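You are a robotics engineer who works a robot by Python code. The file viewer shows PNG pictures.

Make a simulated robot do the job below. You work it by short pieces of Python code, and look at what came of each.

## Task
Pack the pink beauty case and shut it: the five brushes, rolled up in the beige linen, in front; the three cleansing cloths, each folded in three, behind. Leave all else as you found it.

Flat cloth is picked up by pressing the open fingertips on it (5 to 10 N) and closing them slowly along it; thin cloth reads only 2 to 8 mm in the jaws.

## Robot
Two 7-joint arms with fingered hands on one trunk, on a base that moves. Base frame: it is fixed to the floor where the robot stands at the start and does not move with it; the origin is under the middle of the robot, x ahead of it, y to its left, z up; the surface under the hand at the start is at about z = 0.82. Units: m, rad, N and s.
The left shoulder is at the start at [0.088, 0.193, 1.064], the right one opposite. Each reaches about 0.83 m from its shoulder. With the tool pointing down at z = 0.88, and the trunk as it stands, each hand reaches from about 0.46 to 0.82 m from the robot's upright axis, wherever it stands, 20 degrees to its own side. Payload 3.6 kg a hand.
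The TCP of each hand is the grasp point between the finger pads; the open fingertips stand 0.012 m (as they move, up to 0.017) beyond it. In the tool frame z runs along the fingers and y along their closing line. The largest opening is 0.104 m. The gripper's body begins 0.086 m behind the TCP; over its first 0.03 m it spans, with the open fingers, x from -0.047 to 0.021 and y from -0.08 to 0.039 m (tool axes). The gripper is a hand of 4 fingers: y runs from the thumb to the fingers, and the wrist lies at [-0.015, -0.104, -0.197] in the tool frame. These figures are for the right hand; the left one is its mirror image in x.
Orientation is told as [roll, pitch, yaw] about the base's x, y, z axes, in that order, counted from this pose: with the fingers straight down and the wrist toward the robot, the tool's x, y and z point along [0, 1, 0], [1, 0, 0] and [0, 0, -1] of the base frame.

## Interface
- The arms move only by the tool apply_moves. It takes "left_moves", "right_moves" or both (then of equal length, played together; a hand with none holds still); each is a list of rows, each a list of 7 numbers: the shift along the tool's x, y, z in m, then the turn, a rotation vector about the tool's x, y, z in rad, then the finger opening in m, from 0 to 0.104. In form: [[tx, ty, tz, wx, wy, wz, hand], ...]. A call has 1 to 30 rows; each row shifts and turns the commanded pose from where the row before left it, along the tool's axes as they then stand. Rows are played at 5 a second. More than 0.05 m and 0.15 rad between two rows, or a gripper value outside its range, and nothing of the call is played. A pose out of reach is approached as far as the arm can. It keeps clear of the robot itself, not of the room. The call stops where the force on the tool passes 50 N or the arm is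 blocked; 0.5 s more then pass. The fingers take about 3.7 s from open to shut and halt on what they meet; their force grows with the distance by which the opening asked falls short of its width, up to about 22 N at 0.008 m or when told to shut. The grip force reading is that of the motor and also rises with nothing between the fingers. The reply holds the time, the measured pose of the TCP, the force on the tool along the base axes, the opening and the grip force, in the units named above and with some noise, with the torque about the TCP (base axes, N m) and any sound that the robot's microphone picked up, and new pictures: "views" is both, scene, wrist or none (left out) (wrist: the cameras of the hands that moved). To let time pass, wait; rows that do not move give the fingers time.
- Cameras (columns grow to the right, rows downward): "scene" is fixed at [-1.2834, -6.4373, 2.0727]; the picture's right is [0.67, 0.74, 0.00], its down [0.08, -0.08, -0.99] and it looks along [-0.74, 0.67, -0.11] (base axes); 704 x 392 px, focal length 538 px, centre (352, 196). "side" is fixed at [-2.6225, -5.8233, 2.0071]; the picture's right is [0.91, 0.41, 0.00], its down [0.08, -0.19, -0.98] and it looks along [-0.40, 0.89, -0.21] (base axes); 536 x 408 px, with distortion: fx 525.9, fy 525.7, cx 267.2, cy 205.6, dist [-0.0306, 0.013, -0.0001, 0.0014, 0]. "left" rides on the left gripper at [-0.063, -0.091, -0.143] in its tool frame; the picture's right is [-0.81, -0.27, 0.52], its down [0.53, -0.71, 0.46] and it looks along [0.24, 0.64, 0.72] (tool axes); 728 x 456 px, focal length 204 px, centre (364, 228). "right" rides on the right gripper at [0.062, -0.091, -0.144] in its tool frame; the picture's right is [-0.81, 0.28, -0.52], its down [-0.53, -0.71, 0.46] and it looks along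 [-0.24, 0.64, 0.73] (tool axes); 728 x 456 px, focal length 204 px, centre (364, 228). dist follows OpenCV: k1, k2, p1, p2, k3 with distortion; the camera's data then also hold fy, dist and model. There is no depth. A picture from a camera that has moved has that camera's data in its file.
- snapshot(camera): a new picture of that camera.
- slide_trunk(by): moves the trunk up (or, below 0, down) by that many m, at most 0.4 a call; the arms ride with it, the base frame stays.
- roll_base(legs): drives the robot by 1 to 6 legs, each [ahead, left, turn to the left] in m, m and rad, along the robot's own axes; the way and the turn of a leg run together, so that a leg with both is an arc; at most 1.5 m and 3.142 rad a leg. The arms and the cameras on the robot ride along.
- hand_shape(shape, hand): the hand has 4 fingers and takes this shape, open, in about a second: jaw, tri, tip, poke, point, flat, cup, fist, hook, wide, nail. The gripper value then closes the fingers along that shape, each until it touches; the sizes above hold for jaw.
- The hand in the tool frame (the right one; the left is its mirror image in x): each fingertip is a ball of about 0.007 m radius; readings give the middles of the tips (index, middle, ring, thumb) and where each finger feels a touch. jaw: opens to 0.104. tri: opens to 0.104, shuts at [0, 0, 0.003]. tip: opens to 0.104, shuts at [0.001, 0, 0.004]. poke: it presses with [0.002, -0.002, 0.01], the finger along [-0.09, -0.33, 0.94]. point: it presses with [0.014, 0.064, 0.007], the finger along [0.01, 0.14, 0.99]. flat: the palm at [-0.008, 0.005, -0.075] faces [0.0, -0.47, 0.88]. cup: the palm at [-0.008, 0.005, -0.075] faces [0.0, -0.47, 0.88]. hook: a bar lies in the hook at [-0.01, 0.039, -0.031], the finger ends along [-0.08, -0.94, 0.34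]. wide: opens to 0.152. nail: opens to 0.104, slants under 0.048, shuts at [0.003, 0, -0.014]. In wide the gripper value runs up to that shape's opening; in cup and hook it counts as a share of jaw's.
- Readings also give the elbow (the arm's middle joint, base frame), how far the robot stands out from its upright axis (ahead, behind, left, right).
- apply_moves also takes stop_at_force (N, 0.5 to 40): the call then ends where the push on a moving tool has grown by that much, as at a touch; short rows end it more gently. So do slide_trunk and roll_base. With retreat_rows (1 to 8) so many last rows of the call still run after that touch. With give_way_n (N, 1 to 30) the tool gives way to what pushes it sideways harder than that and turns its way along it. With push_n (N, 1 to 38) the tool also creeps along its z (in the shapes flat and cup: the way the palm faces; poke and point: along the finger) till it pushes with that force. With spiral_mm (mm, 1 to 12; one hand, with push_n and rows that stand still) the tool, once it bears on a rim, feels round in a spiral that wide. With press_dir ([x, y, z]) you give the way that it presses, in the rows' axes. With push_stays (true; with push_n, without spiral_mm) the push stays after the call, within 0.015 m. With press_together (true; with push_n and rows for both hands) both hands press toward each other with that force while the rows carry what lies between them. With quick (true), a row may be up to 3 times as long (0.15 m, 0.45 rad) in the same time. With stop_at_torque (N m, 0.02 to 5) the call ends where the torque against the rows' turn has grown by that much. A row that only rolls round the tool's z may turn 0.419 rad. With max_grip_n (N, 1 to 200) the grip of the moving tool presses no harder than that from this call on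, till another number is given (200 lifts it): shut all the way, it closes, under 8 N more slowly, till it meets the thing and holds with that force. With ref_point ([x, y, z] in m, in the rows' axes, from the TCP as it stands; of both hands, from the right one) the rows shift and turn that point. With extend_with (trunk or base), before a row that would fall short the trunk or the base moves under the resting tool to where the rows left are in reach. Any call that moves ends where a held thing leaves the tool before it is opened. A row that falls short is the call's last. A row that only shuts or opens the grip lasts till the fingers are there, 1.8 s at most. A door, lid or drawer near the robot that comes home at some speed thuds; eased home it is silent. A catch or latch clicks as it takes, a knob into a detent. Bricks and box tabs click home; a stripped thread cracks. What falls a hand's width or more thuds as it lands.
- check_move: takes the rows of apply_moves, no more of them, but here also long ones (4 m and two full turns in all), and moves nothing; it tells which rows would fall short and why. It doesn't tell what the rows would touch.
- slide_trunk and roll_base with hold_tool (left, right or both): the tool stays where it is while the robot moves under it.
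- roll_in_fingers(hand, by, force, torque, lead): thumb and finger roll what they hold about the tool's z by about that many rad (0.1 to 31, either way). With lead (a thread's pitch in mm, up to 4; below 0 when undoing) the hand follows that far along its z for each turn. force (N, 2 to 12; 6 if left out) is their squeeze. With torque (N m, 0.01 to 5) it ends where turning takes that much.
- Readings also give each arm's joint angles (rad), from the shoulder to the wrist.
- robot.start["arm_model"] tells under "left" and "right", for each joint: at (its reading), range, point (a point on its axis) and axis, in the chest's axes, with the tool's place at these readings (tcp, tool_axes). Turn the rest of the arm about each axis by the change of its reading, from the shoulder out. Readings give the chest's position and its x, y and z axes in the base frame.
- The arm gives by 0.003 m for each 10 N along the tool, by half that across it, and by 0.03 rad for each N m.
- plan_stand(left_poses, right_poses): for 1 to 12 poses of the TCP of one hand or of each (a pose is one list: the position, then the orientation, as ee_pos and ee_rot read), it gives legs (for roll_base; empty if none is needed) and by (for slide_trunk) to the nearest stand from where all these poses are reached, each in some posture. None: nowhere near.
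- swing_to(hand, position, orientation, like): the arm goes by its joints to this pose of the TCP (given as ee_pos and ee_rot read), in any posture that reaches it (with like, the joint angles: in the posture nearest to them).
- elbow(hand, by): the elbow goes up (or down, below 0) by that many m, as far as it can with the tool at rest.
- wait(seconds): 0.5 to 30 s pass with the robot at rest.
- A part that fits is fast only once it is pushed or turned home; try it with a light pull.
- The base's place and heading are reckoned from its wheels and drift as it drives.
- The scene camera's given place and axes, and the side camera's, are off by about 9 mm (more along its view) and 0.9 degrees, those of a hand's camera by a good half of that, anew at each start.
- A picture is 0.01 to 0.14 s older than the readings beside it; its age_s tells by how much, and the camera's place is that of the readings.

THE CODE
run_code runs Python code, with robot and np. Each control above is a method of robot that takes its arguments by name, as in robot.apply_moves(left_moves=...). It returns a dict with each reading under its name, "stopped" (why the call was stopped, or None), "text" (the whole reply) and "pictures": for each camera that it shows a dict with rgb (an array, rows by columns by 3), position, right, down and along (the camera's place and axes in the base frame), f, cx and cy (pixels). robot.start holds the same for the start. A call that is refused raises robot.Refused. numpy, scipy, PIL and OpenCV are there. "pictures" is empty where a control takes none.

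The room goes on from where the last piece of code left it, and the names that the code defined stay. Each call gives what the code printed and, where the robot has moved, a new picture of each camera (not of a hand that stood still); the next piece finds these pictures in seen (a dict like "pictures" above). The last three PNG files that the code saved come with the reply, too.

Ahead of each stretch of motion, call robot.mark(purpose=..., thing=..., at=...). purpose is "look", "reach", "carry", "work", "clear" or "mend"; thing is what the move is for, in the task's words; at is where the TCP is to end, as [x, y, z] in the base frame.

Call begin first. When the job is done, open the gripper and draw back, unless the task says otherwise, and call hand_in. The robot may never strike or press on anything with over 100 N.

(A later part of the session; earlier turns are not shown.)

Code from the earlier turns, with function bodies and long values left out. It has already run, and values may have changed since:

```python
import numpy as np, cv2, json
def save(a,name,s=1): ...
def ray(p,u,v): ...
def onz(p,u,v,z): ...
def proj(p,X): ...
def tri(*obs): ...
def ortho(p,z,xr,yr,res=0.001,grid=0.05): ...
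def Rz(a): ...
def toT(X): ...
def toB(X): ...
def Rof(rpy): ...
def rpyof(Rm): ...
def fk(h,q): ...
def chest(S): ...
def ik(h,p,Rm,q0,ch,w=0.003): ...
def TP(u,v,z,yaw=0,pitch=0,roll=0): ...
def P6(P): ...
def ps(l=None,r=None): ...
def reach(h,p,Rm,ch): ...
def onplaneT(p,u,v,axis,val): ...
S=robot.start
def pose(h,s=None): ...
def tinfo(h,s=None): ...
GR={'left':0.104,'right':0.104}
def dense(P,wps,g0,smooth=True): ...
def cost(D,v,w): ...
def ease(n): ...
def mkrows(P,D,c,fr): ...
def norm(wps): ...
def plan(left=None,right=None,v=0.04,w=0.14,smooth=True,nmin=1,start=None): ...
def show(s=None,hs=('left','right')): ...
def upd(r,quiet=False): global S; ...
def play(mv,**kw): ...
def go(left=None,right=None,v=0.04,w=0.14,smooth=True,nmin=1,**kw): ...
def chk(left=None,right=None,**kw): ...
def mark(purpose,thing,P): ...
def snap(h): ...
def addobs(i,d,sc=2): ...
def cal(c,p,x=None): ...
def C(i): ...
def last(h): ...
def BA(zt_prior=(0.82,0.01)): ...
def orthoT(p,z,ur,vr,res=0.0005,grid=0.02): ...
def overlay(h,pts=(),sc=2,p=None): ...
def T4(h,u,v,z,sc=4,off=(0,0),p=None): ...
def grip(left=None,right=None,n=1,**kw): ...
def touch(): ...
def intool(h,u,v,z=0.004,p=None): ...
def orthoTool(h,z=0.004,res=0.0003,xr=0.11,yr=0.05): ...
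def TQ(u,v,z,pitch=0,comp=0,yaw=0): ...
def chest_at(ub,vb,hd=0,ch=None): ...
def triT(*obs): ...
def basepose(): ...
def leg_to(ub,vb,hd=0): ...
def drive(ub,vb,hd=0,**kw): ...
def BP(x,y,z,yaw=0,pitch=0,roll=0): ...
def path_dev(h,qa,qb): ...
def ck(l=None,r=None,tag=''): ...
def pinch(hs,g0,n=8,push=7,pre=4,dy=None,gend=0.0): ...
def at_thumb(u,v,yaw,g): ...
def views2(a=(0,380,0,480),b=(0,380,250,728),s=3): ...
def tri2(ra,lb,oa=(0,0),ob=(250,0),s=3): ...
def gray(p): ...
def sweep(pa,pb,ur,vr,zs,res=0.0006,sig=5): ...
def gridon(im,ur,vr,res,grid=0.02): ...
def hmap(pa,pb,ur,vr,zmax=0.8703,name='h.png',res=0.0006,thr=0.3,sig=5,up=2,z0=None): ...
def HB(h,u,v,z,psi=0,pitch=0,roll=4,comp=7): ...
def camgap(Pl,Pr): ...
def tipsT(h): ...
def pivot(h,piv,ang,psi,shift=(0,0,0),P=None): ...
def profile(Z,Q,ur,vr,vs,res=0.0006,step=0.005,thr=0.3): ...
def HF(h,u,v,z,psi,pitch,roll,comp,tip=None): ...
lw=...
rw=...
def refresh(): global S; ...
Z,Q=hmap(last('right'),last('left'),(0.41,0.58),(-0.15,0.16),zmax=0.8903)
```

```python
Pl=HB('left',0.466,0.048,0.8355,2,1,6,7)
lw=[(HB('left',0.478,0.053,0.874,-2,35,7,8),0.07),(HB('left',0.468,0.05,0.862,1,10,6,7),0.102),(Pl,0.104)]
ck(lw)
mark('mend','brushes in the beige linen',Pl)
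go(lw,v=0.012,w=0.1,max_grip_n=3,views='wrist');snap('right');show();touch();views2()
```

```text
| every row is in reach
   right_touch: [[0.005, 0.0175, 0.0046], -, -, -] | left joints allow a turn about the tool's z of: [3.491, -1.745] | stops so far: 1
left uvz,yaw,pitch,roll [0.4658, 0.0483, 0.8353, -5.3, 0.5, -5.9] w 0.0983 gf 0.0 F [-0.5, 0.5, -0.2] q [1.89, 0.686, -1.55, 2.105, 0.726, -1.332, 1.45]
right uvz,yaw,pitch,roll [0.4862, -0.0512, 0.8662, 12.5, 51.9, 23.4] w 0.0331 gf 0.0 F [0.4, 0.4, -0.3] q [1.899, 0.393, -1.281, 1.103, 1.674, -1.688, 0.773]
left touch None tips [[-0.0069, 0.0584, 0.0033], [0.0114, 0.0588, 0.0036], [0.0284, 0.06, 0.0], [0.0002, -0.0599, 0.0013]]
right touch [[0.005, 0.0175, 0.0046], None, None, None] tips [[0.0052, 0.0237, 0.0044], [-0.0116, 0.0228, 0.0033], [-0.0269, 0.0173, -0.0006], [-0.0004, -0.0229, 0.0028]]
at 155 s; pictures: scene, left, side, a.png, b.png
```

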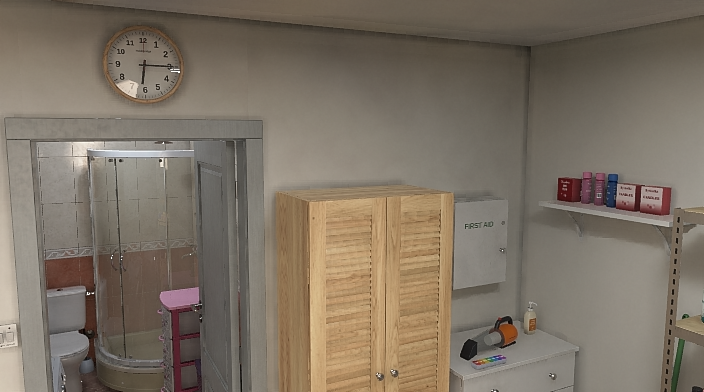

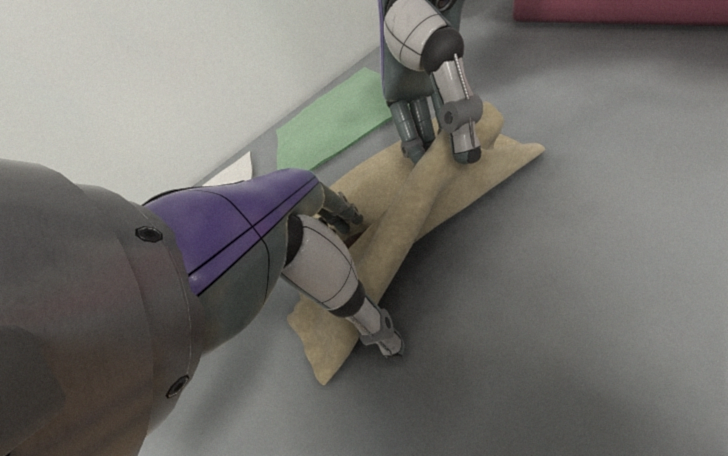

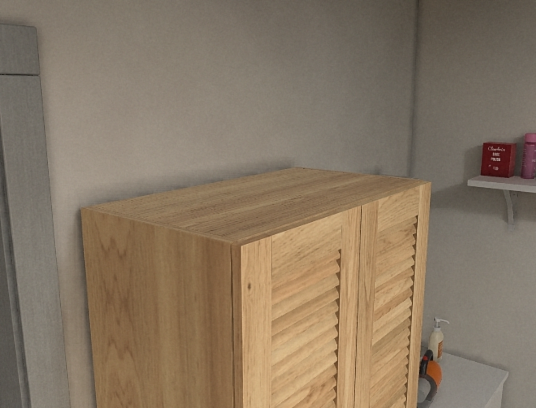

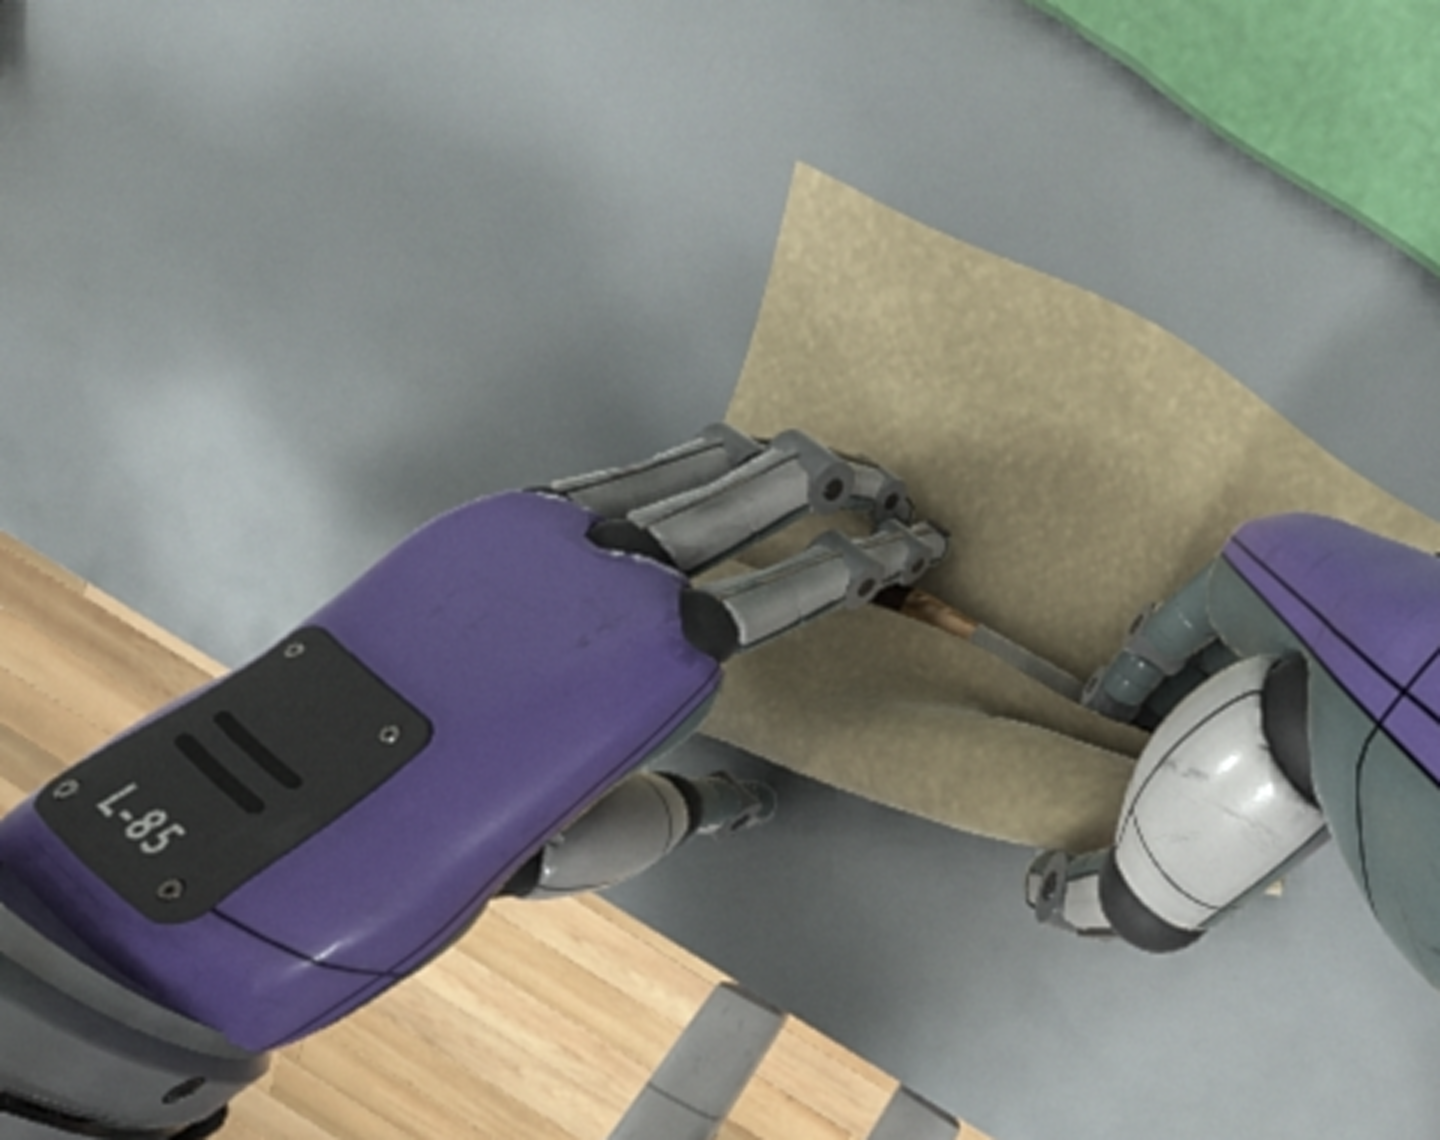

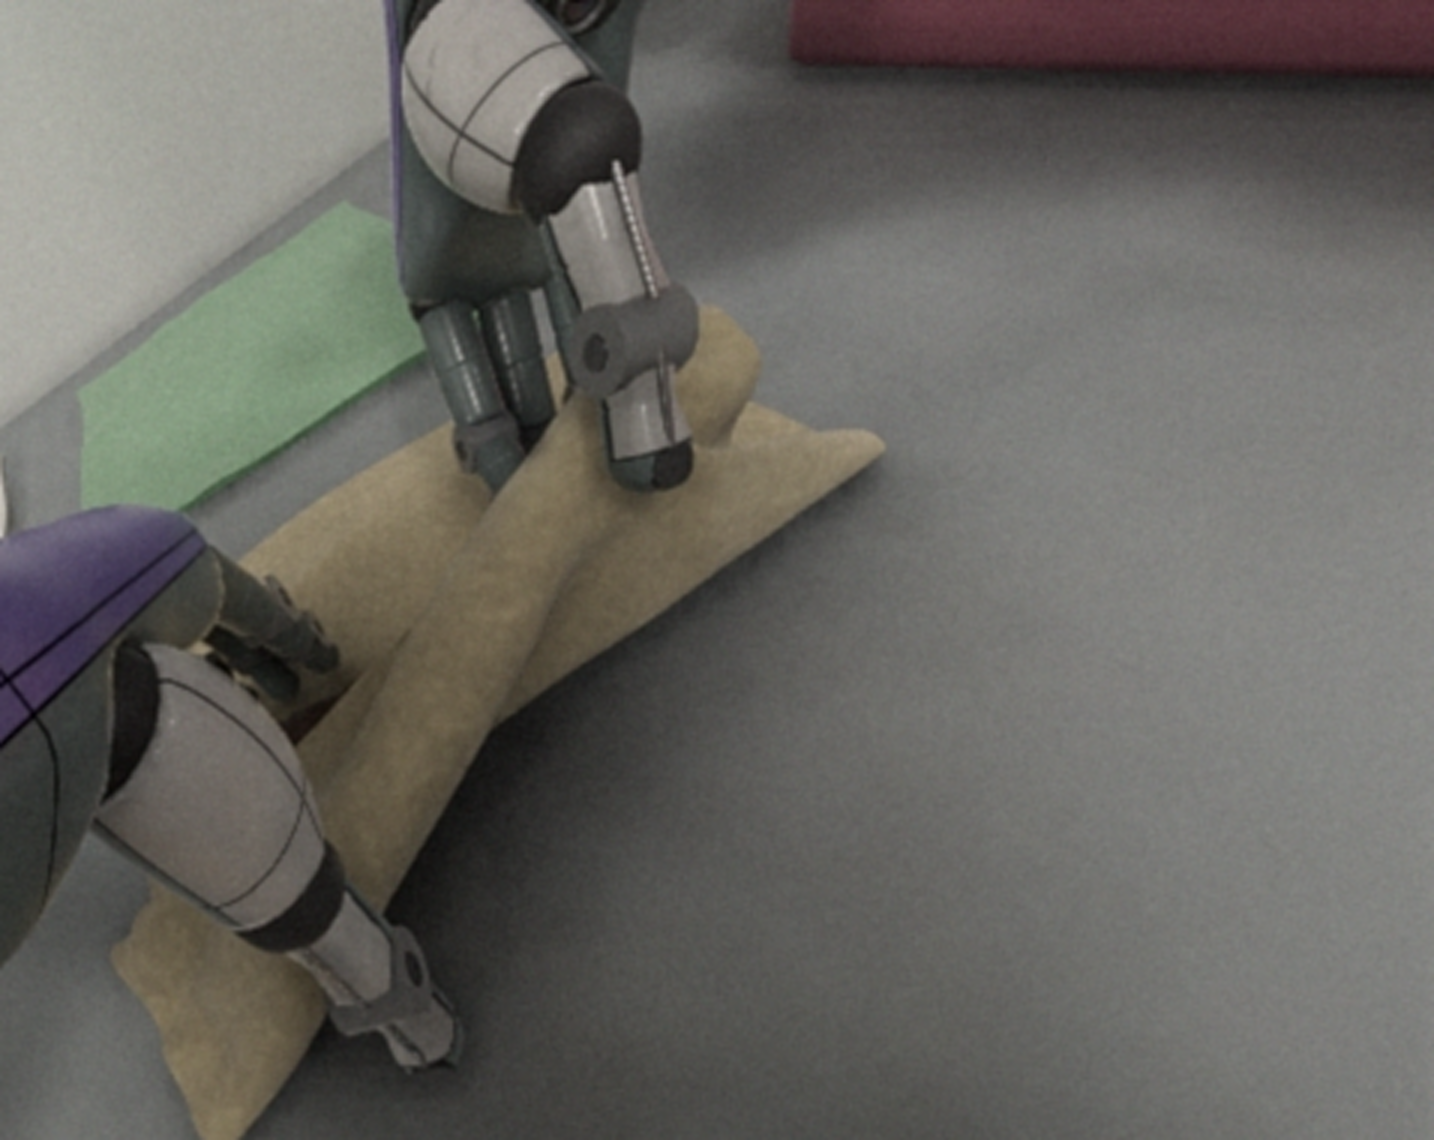

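```python
mark('mend','brushes in the beige linen',HB('left',0.49,0.046,0.835))
lw=[(HB('left',0.489,0.046,0.8348,2,2,6,7),0.042)]
go(lw,nmin=20,max_grip_n=4,views='wrist');snap('right');show();touch();views2()
```

```text
left_touch: [-, [0.0118, 0.0307, 0.0045], -, -] | left joints allow a turn about the tool's z of: [3.491, -1.92] | stops so far: 1
left uvz,yaw,pitch,roll [0.4893, 0.0459, 0.835, -4.8, 1.2, -6.2] w 0.0558 gf 4.1 F [-0.8, 0.5, -0.1] q [1.894, 0.653, -1.531, 2.004, 0.764, -1.297, 1.395]
right uvz,yaw,pitch,roll [0.4862, -0.0512, 0.8662, 12.5, 51.9, 23.4] w 0.0331 gf 0.0 F [0.6, 0.3, -0.1] q [1.899, 0.393, -1.281, 1.103, 1.674, -1.688, 0.773]
left touch [None, [0.0118, 0.0307, 0.0045], None, None] tips [[-0.0059, 0.0349, 0.0041], [0.0112, 0.0378, 0.0035], [0.0279, 0.0334, -0.0002], [-0.0005, -0.0342, 0.0027]]
right touch None tips [[0.0058, 0.0216, 0.0033], [-0.0116, 0.0228, 0.0033], [-0.0269, 0.0173, -0.0006], [-0.0004, -0.0229, 0.0028]]
at 165 s; pictures: scene, left, side, a.png, b.png
```

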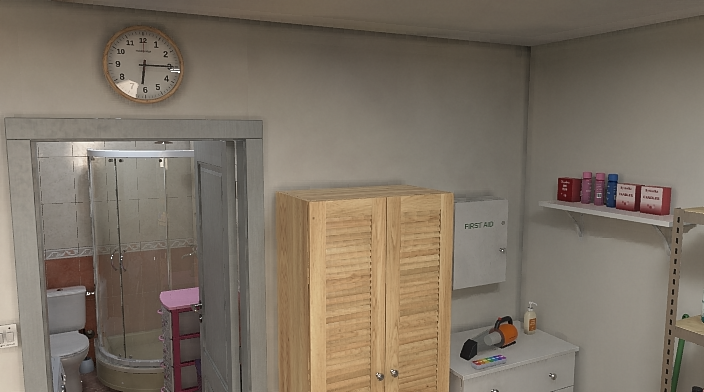

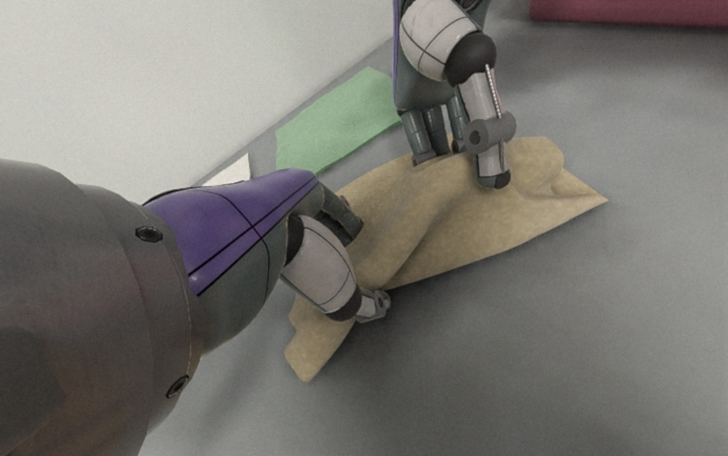

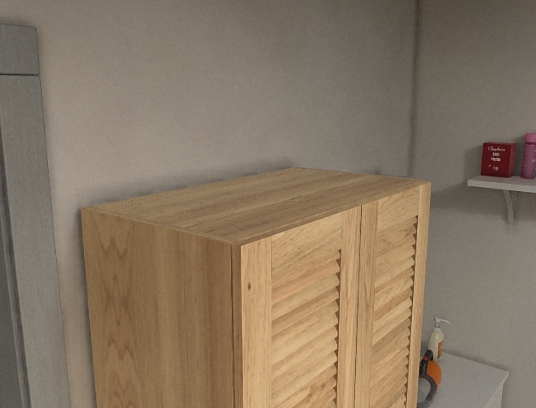

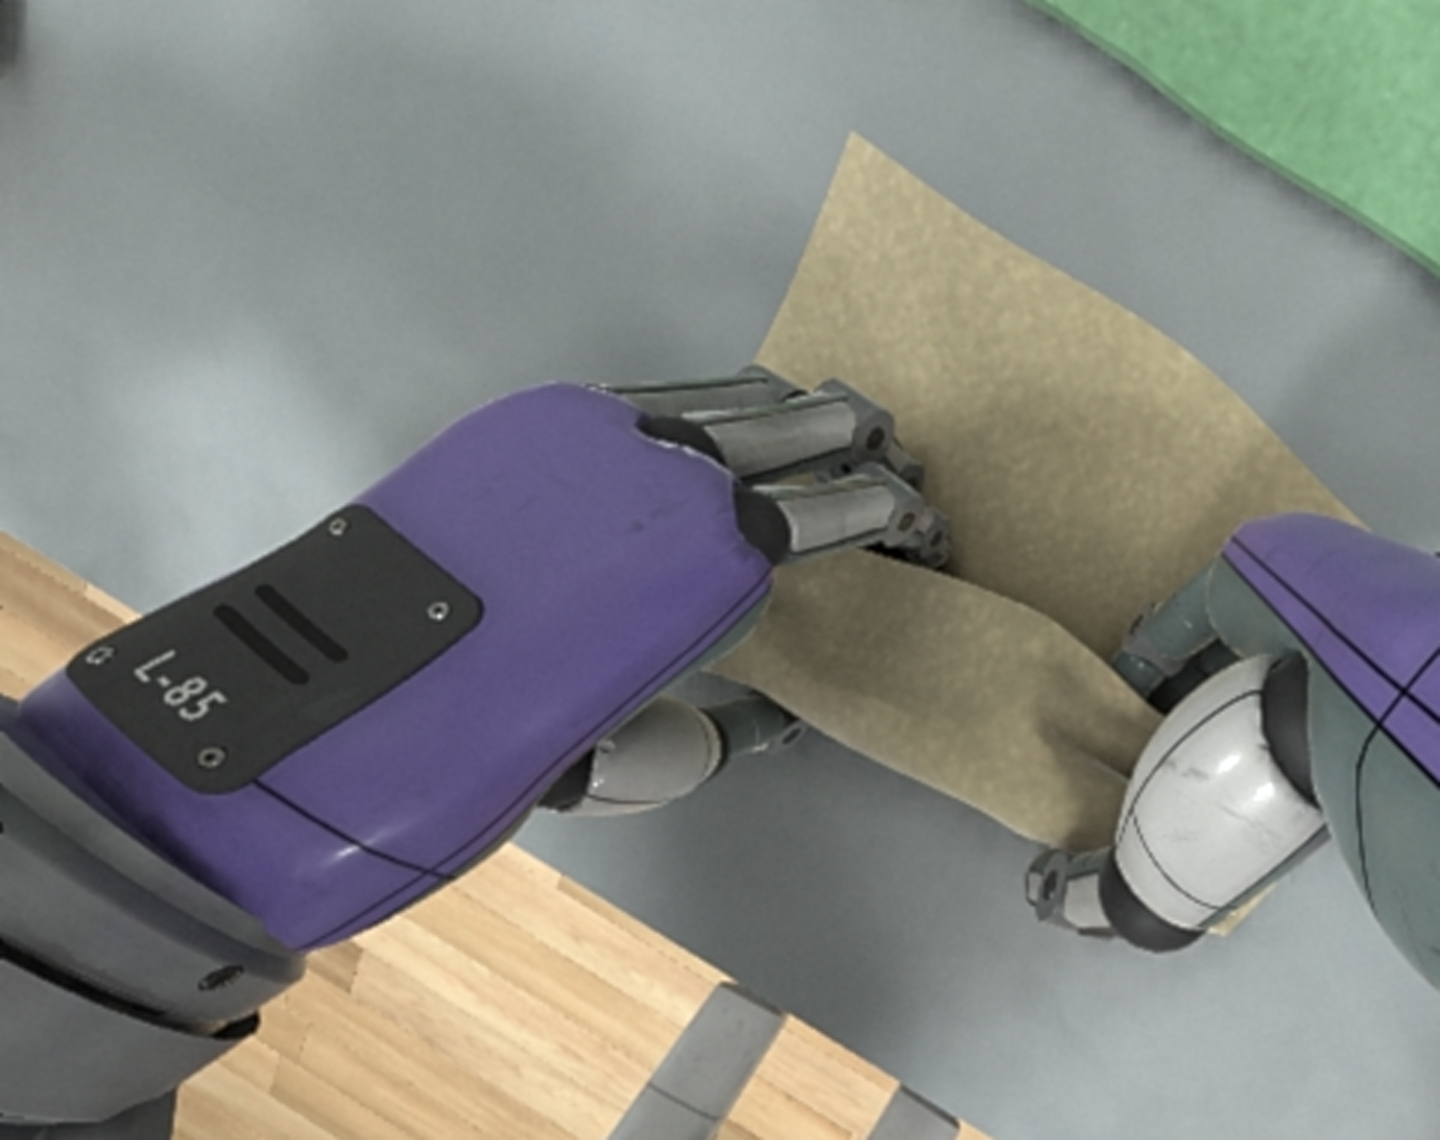

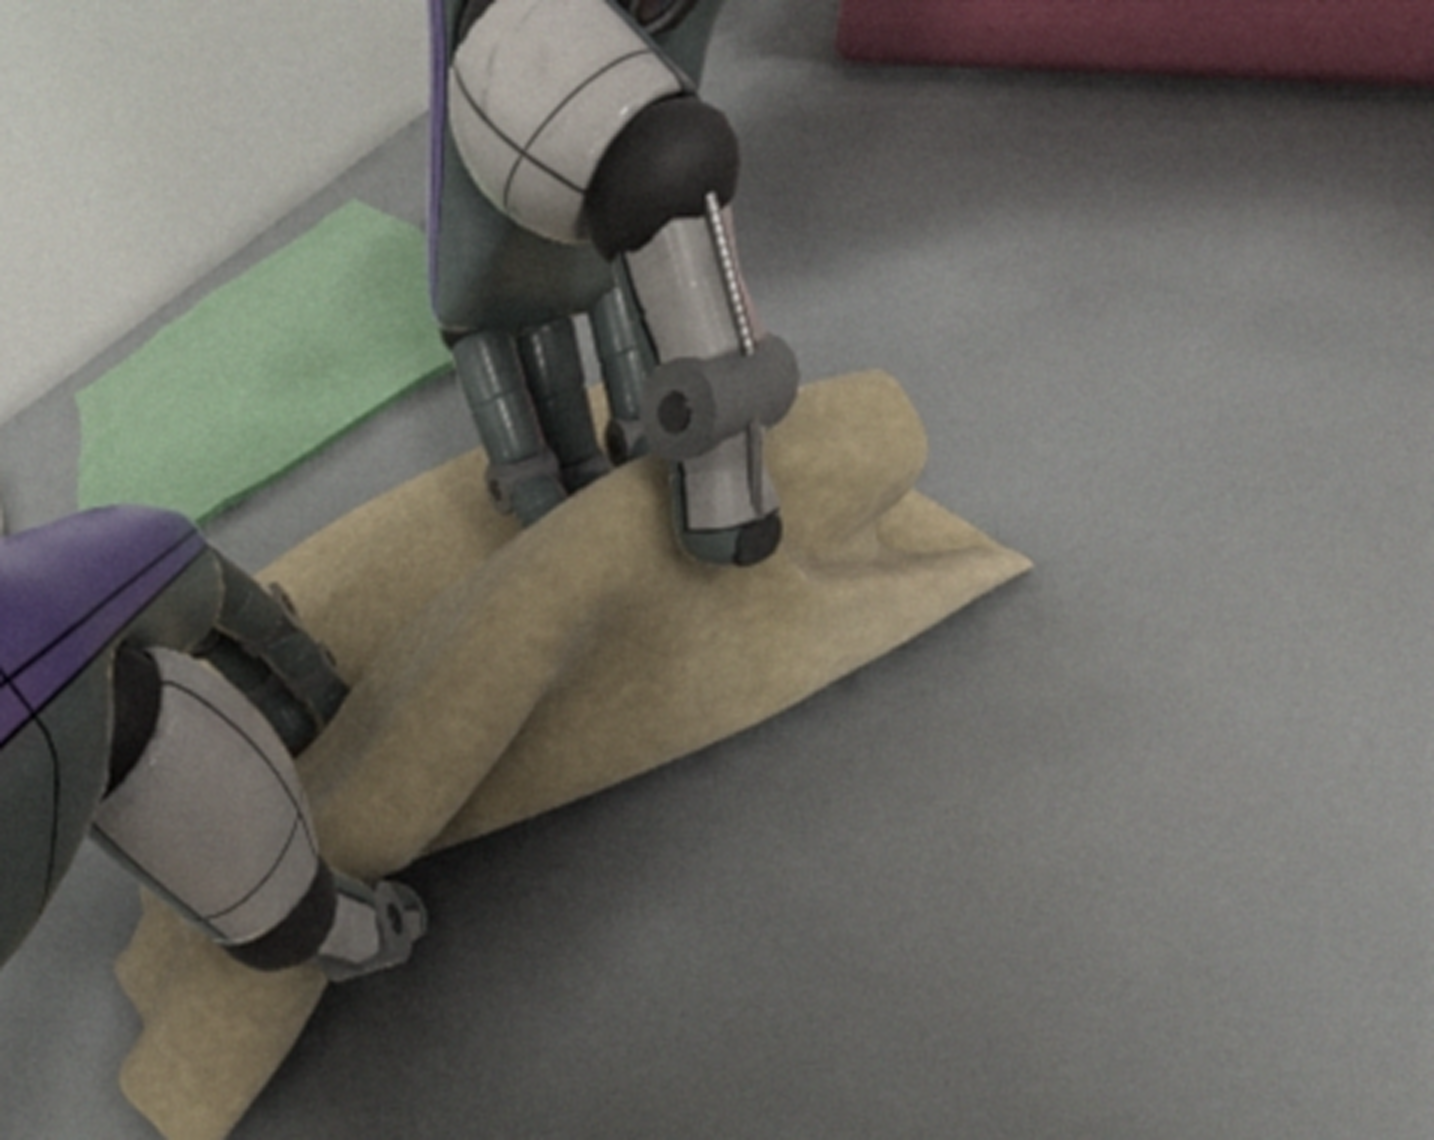

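```python
P=pose('right')
rw=[((P[0]+toB([0.018,0,-0.004]),P[1]),0.04),(HB('right',0.525,-0.055,0.866,-3,48,10,10),0.05),(HB('right',0.515,-0.065,0.895,-2,25,8,8),0.07),(HB('right',0.495,-0.07,0.897,0,10,6,7),0.08)]
ck(None,rw)
mark('clear','beige linen roll',rw[-1][0])
go(right=rw,v=0.01,w=0.1,views='wrist');snap('left');show();touch();views2()
Z,Q=hmap(last('right'),last('left'),(0.41,0.58),(-0.15,0.16),zmax=0.8903)
profile(Z,Q,(0.41,0.58),(-0.15,0.16),[0.03,0.01,-0.01,-0.03,-0.05,-0.07,-0.09])
```

```text
| every row is in reach
STOPPED: stopped in row 2 (right hand): the held thing left the tool; the commanded pose is now the measured one
   left_touch: [[-0.0037, 0.0207, 0.0055], [0.0107, 0.0244, 0.0047], -, -] | right joints allow a turn about the tool's z of: [0.873, -1.222] | stops so far: 1 | stopped in row 2 (right hand): the held thing left the tool; the commanded pose is now the measured one
left uvz,yaw,pitch,roll [0.4892, 0.046, 0.835, -4.8, 1.2, -6.2] w 0.0394 gf 0.6 F [-0.7, 0.4, -0.1] q [1.894, 0.653, -1.531, 2.004, 0.766, -1.297, 1.395]
right uvz,yaw,pitch,roll [0.4937, -0.0508, 0.8641, 12.5, 51.9, 23.4] w 0.041 gf 0.0 F [0.3, 0.2, -0.4] q [1.904, 0.365, -1.283, 1.042, 1.667, -1.691, 0.738]
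left touch [[-0.0037, 0.0207, 0.0055], [0.0107, 0.0244, 0.0047], None, None] tips [[-0.0056, 0.0282, 0.0045], [0.0111, 0.0299, 0.0043], [0.0273, 0.0263, 0.0004], [0.0, -0.028, 0.0037]]
right touch None tips [[0.0059, 0.0272, 0.0029], [-0.0108, 0.0274, 0.0041], [-0.0278, 0.0269, -0.0001], [-0.0003, -0.0285, 0.003]]
u     412 417 422 427 432 437 442 447 452 457 462 467 472 477 482 487 492 497 502 507 512 517 522 527 532 537 542 547 552 557 562 567 572 577
+0.03  69   6  10  69   8  -4  25  26  26  35  35  35  64  41  40  47  47  19  20  20   6   6   5  40  62  25  25   1  60  60  47  58  24   0
+0.01   7   8  -1   2  39  32  20  21  21  37  37  37  54  43  -3  54  53  53  20  67  59  17  17  17  67  27   1   0  -1  -2  69  64  -2  24
-0.01  28  29  17   5   .  56  15  15  15  41  41  41  46  13  40  34  11   .   5  13  15  17  64  64  64  64  53  69   0  63  12  20   0   1
-0.03  -2  30   .  69  51   9   9   9   9  43  43  43  43  19  50  13  12  12  42  42  33  33  32  32  32  31  12  29  65  64   7   7   9  33
-0.05  27  38  19  45  46  63  11  10  10  16  60  11   .  50  69  45  42  37  42  42  29  18  35  35  44  44  68  12  54  16  52   4   .   .
-0.07  50  55   9  46  22  23  63  63  24  24  32  49  10  10  50  49  46   .  -2  -4   1  -2  -2  61  57  55  -1  -4  37   .   .   .   .   .
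-0.09  17  16  41  41  41   4   3  22  32  16  -2  25  41  30  30  10  -1   2  46  30  15  12  63  60  33  33  11   .   .   .   .   .   .  59
at 166 s; pictures: scene, right, left, side, a.png, b.png, h.png
```

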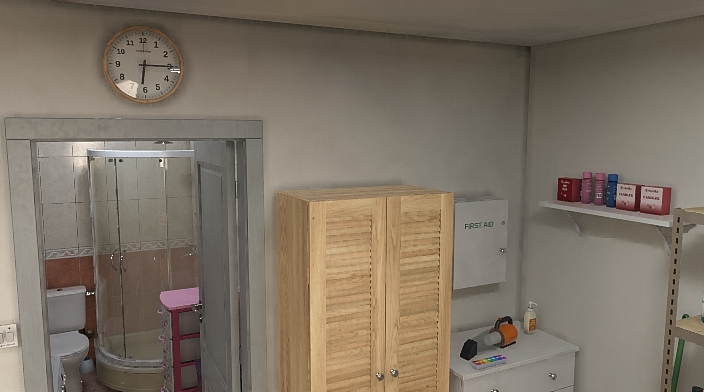

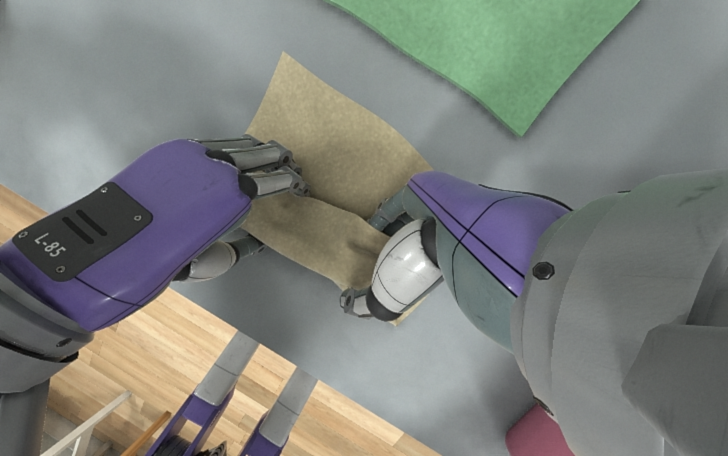

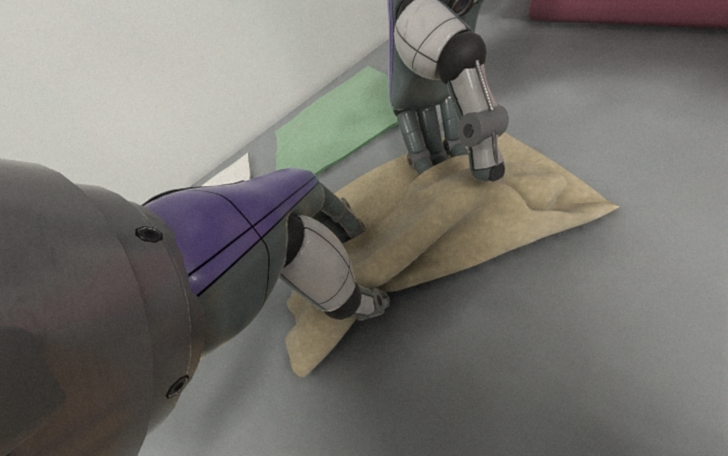

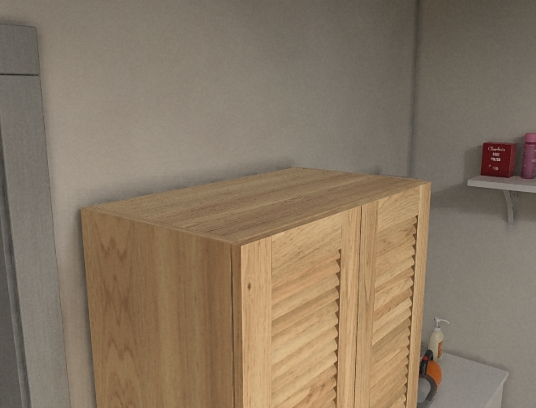

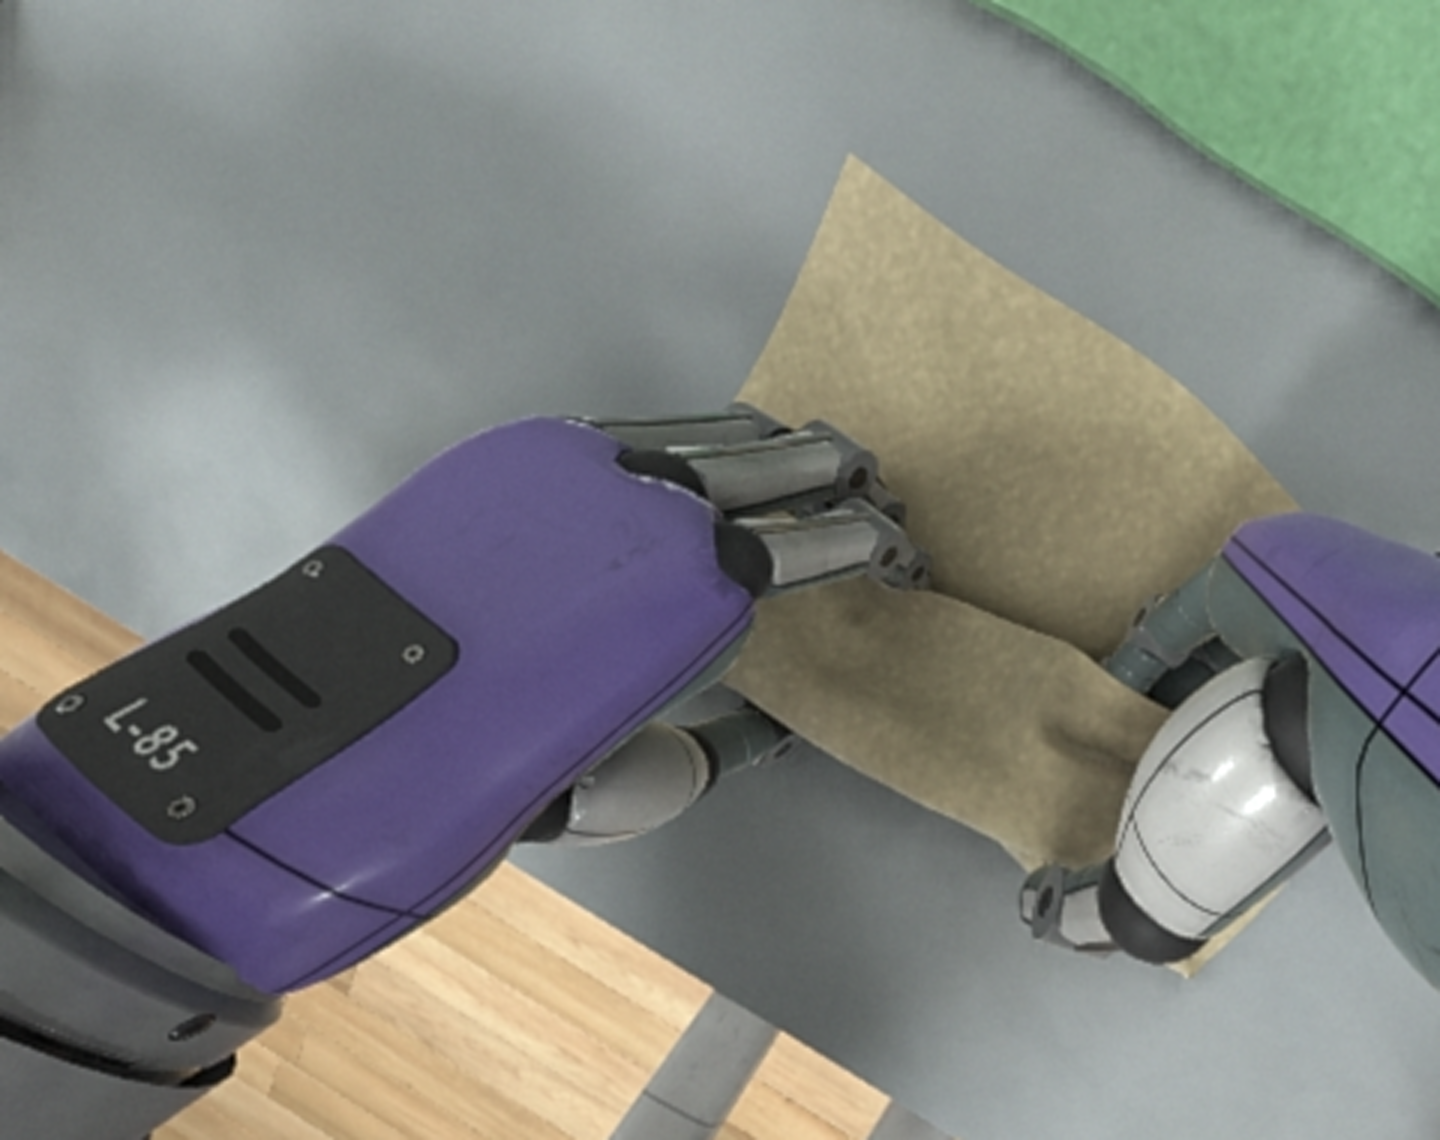

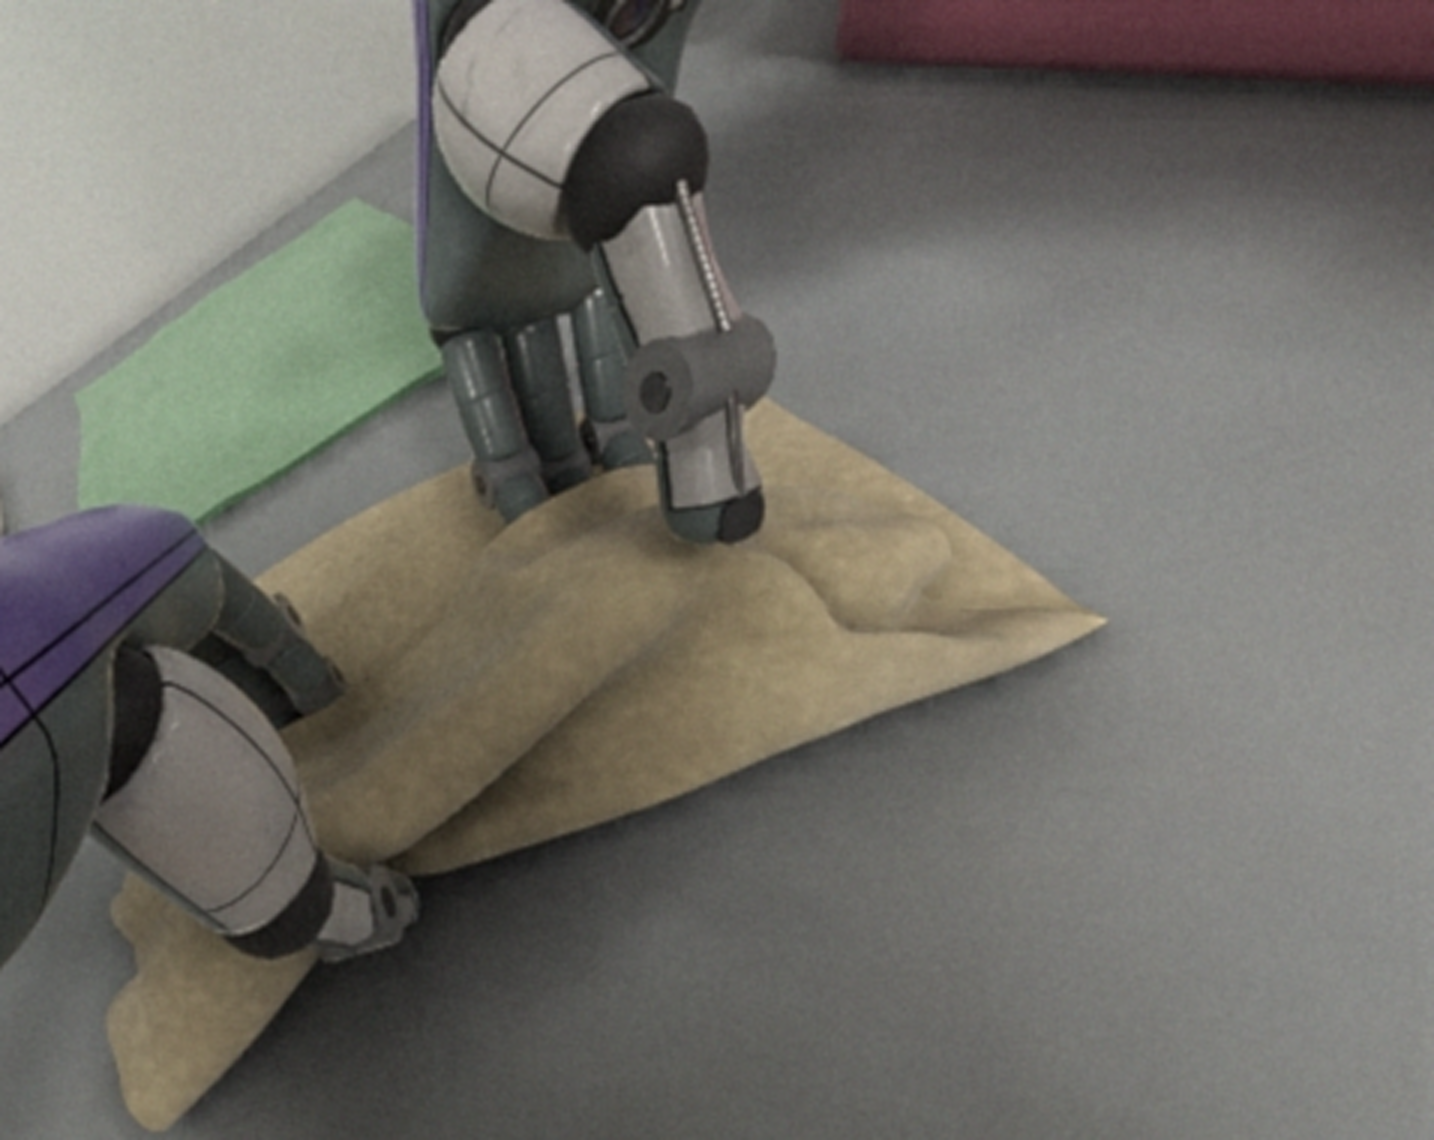

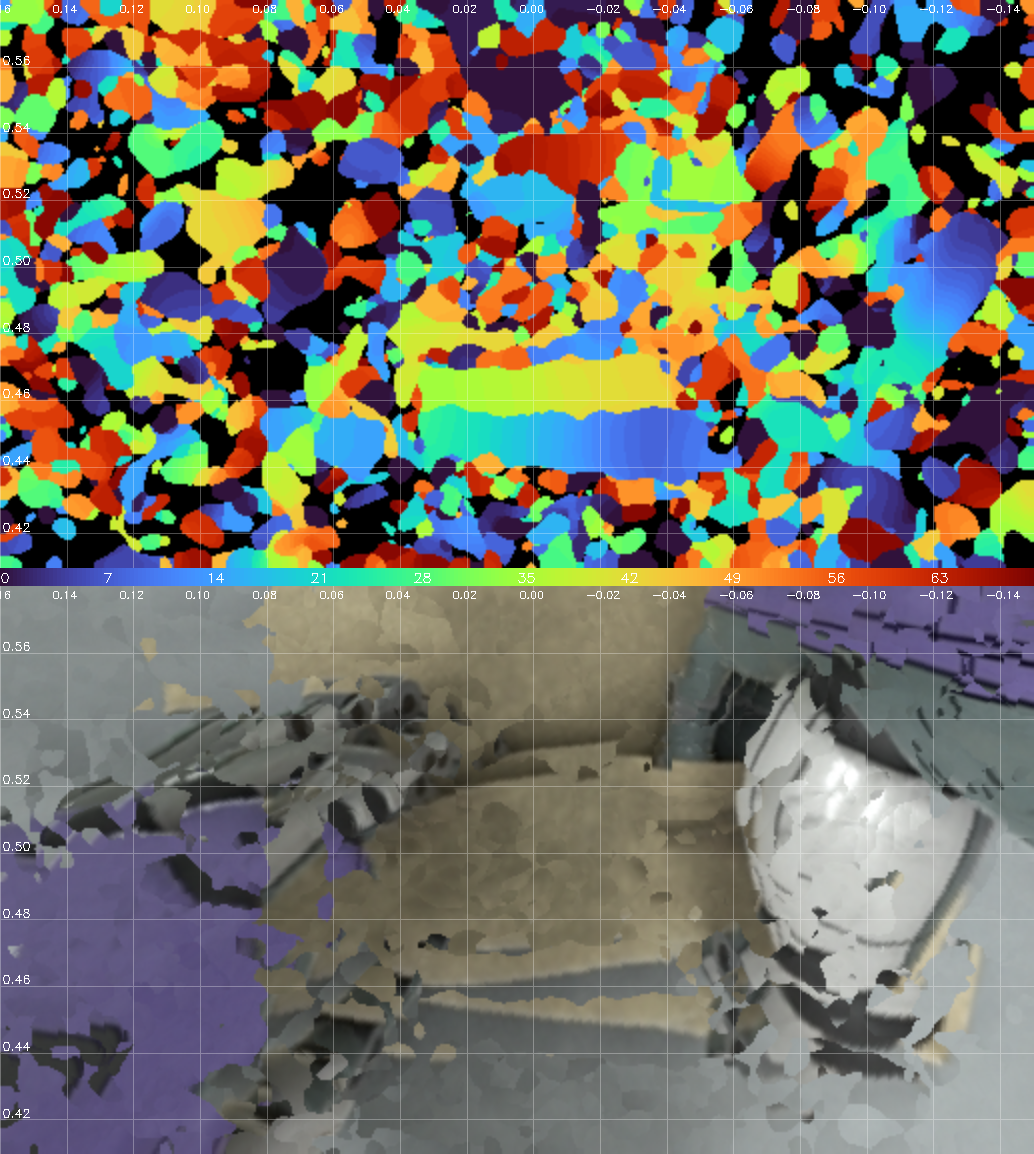

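```python
GR['right']=0.04
rw=rw[1:]
go(right=rw,v=0.012,w=0.1,views='wrist');snap('left');show();touch();views2()
save(orthoT(last('right'),0.832,(0.40,0.66),(-0.15,0.16),0.0003,0.01),'c.png')
```

```text
left_touch: [[-0.0038, 0.0207, 0.0055], [0.0112, 0.0239, 0.0051], -, -] | right joints allow a turn about the tool's z of: [2.618, -2.443] | stops so far: 1
left uvz,yaw,pitch,roll [0.4893, 0.0461, 0.8349, -4.8, 1.2, -6.2] w 0.0394 gf 0.3 F [-0.7, 0.2, 0.0] q [1.892, 0.653, -1.532, 2.002, 0.764, -1.297, 1.395]
right uvz,yaw,pitch,roll [0.4947, -0.0696, 0.8973, 6.7, 9.1, 7.3] w 0.0772 gf 0.1 F [0.2, 0.4, 0.4] q [1.939, 0.716, -1.33, 1.922, 1.098, -1.391, 1.115]
left touch [[-0.0038, 0.0207, 0.0055], [0.0112, 0.0239, 0.0051], None, None] tips [[-0.0064, 0.0273, 0.0038], [0.0115, 0.0289, 0.0044], [0.0273, 0.0263, 0.0004], [0.0, -0.028, 0.0037]]
right touch None tips [[0.0062, 0.0457, 0.0036], [-0.011, 0.0474, 0.0043], [-0.028, 0.0471, -0.0006], [0.0004, -0.0477, 0.0019]]
at 169 s; pictures: scene, right, side, a.png, b.png, c.png
```

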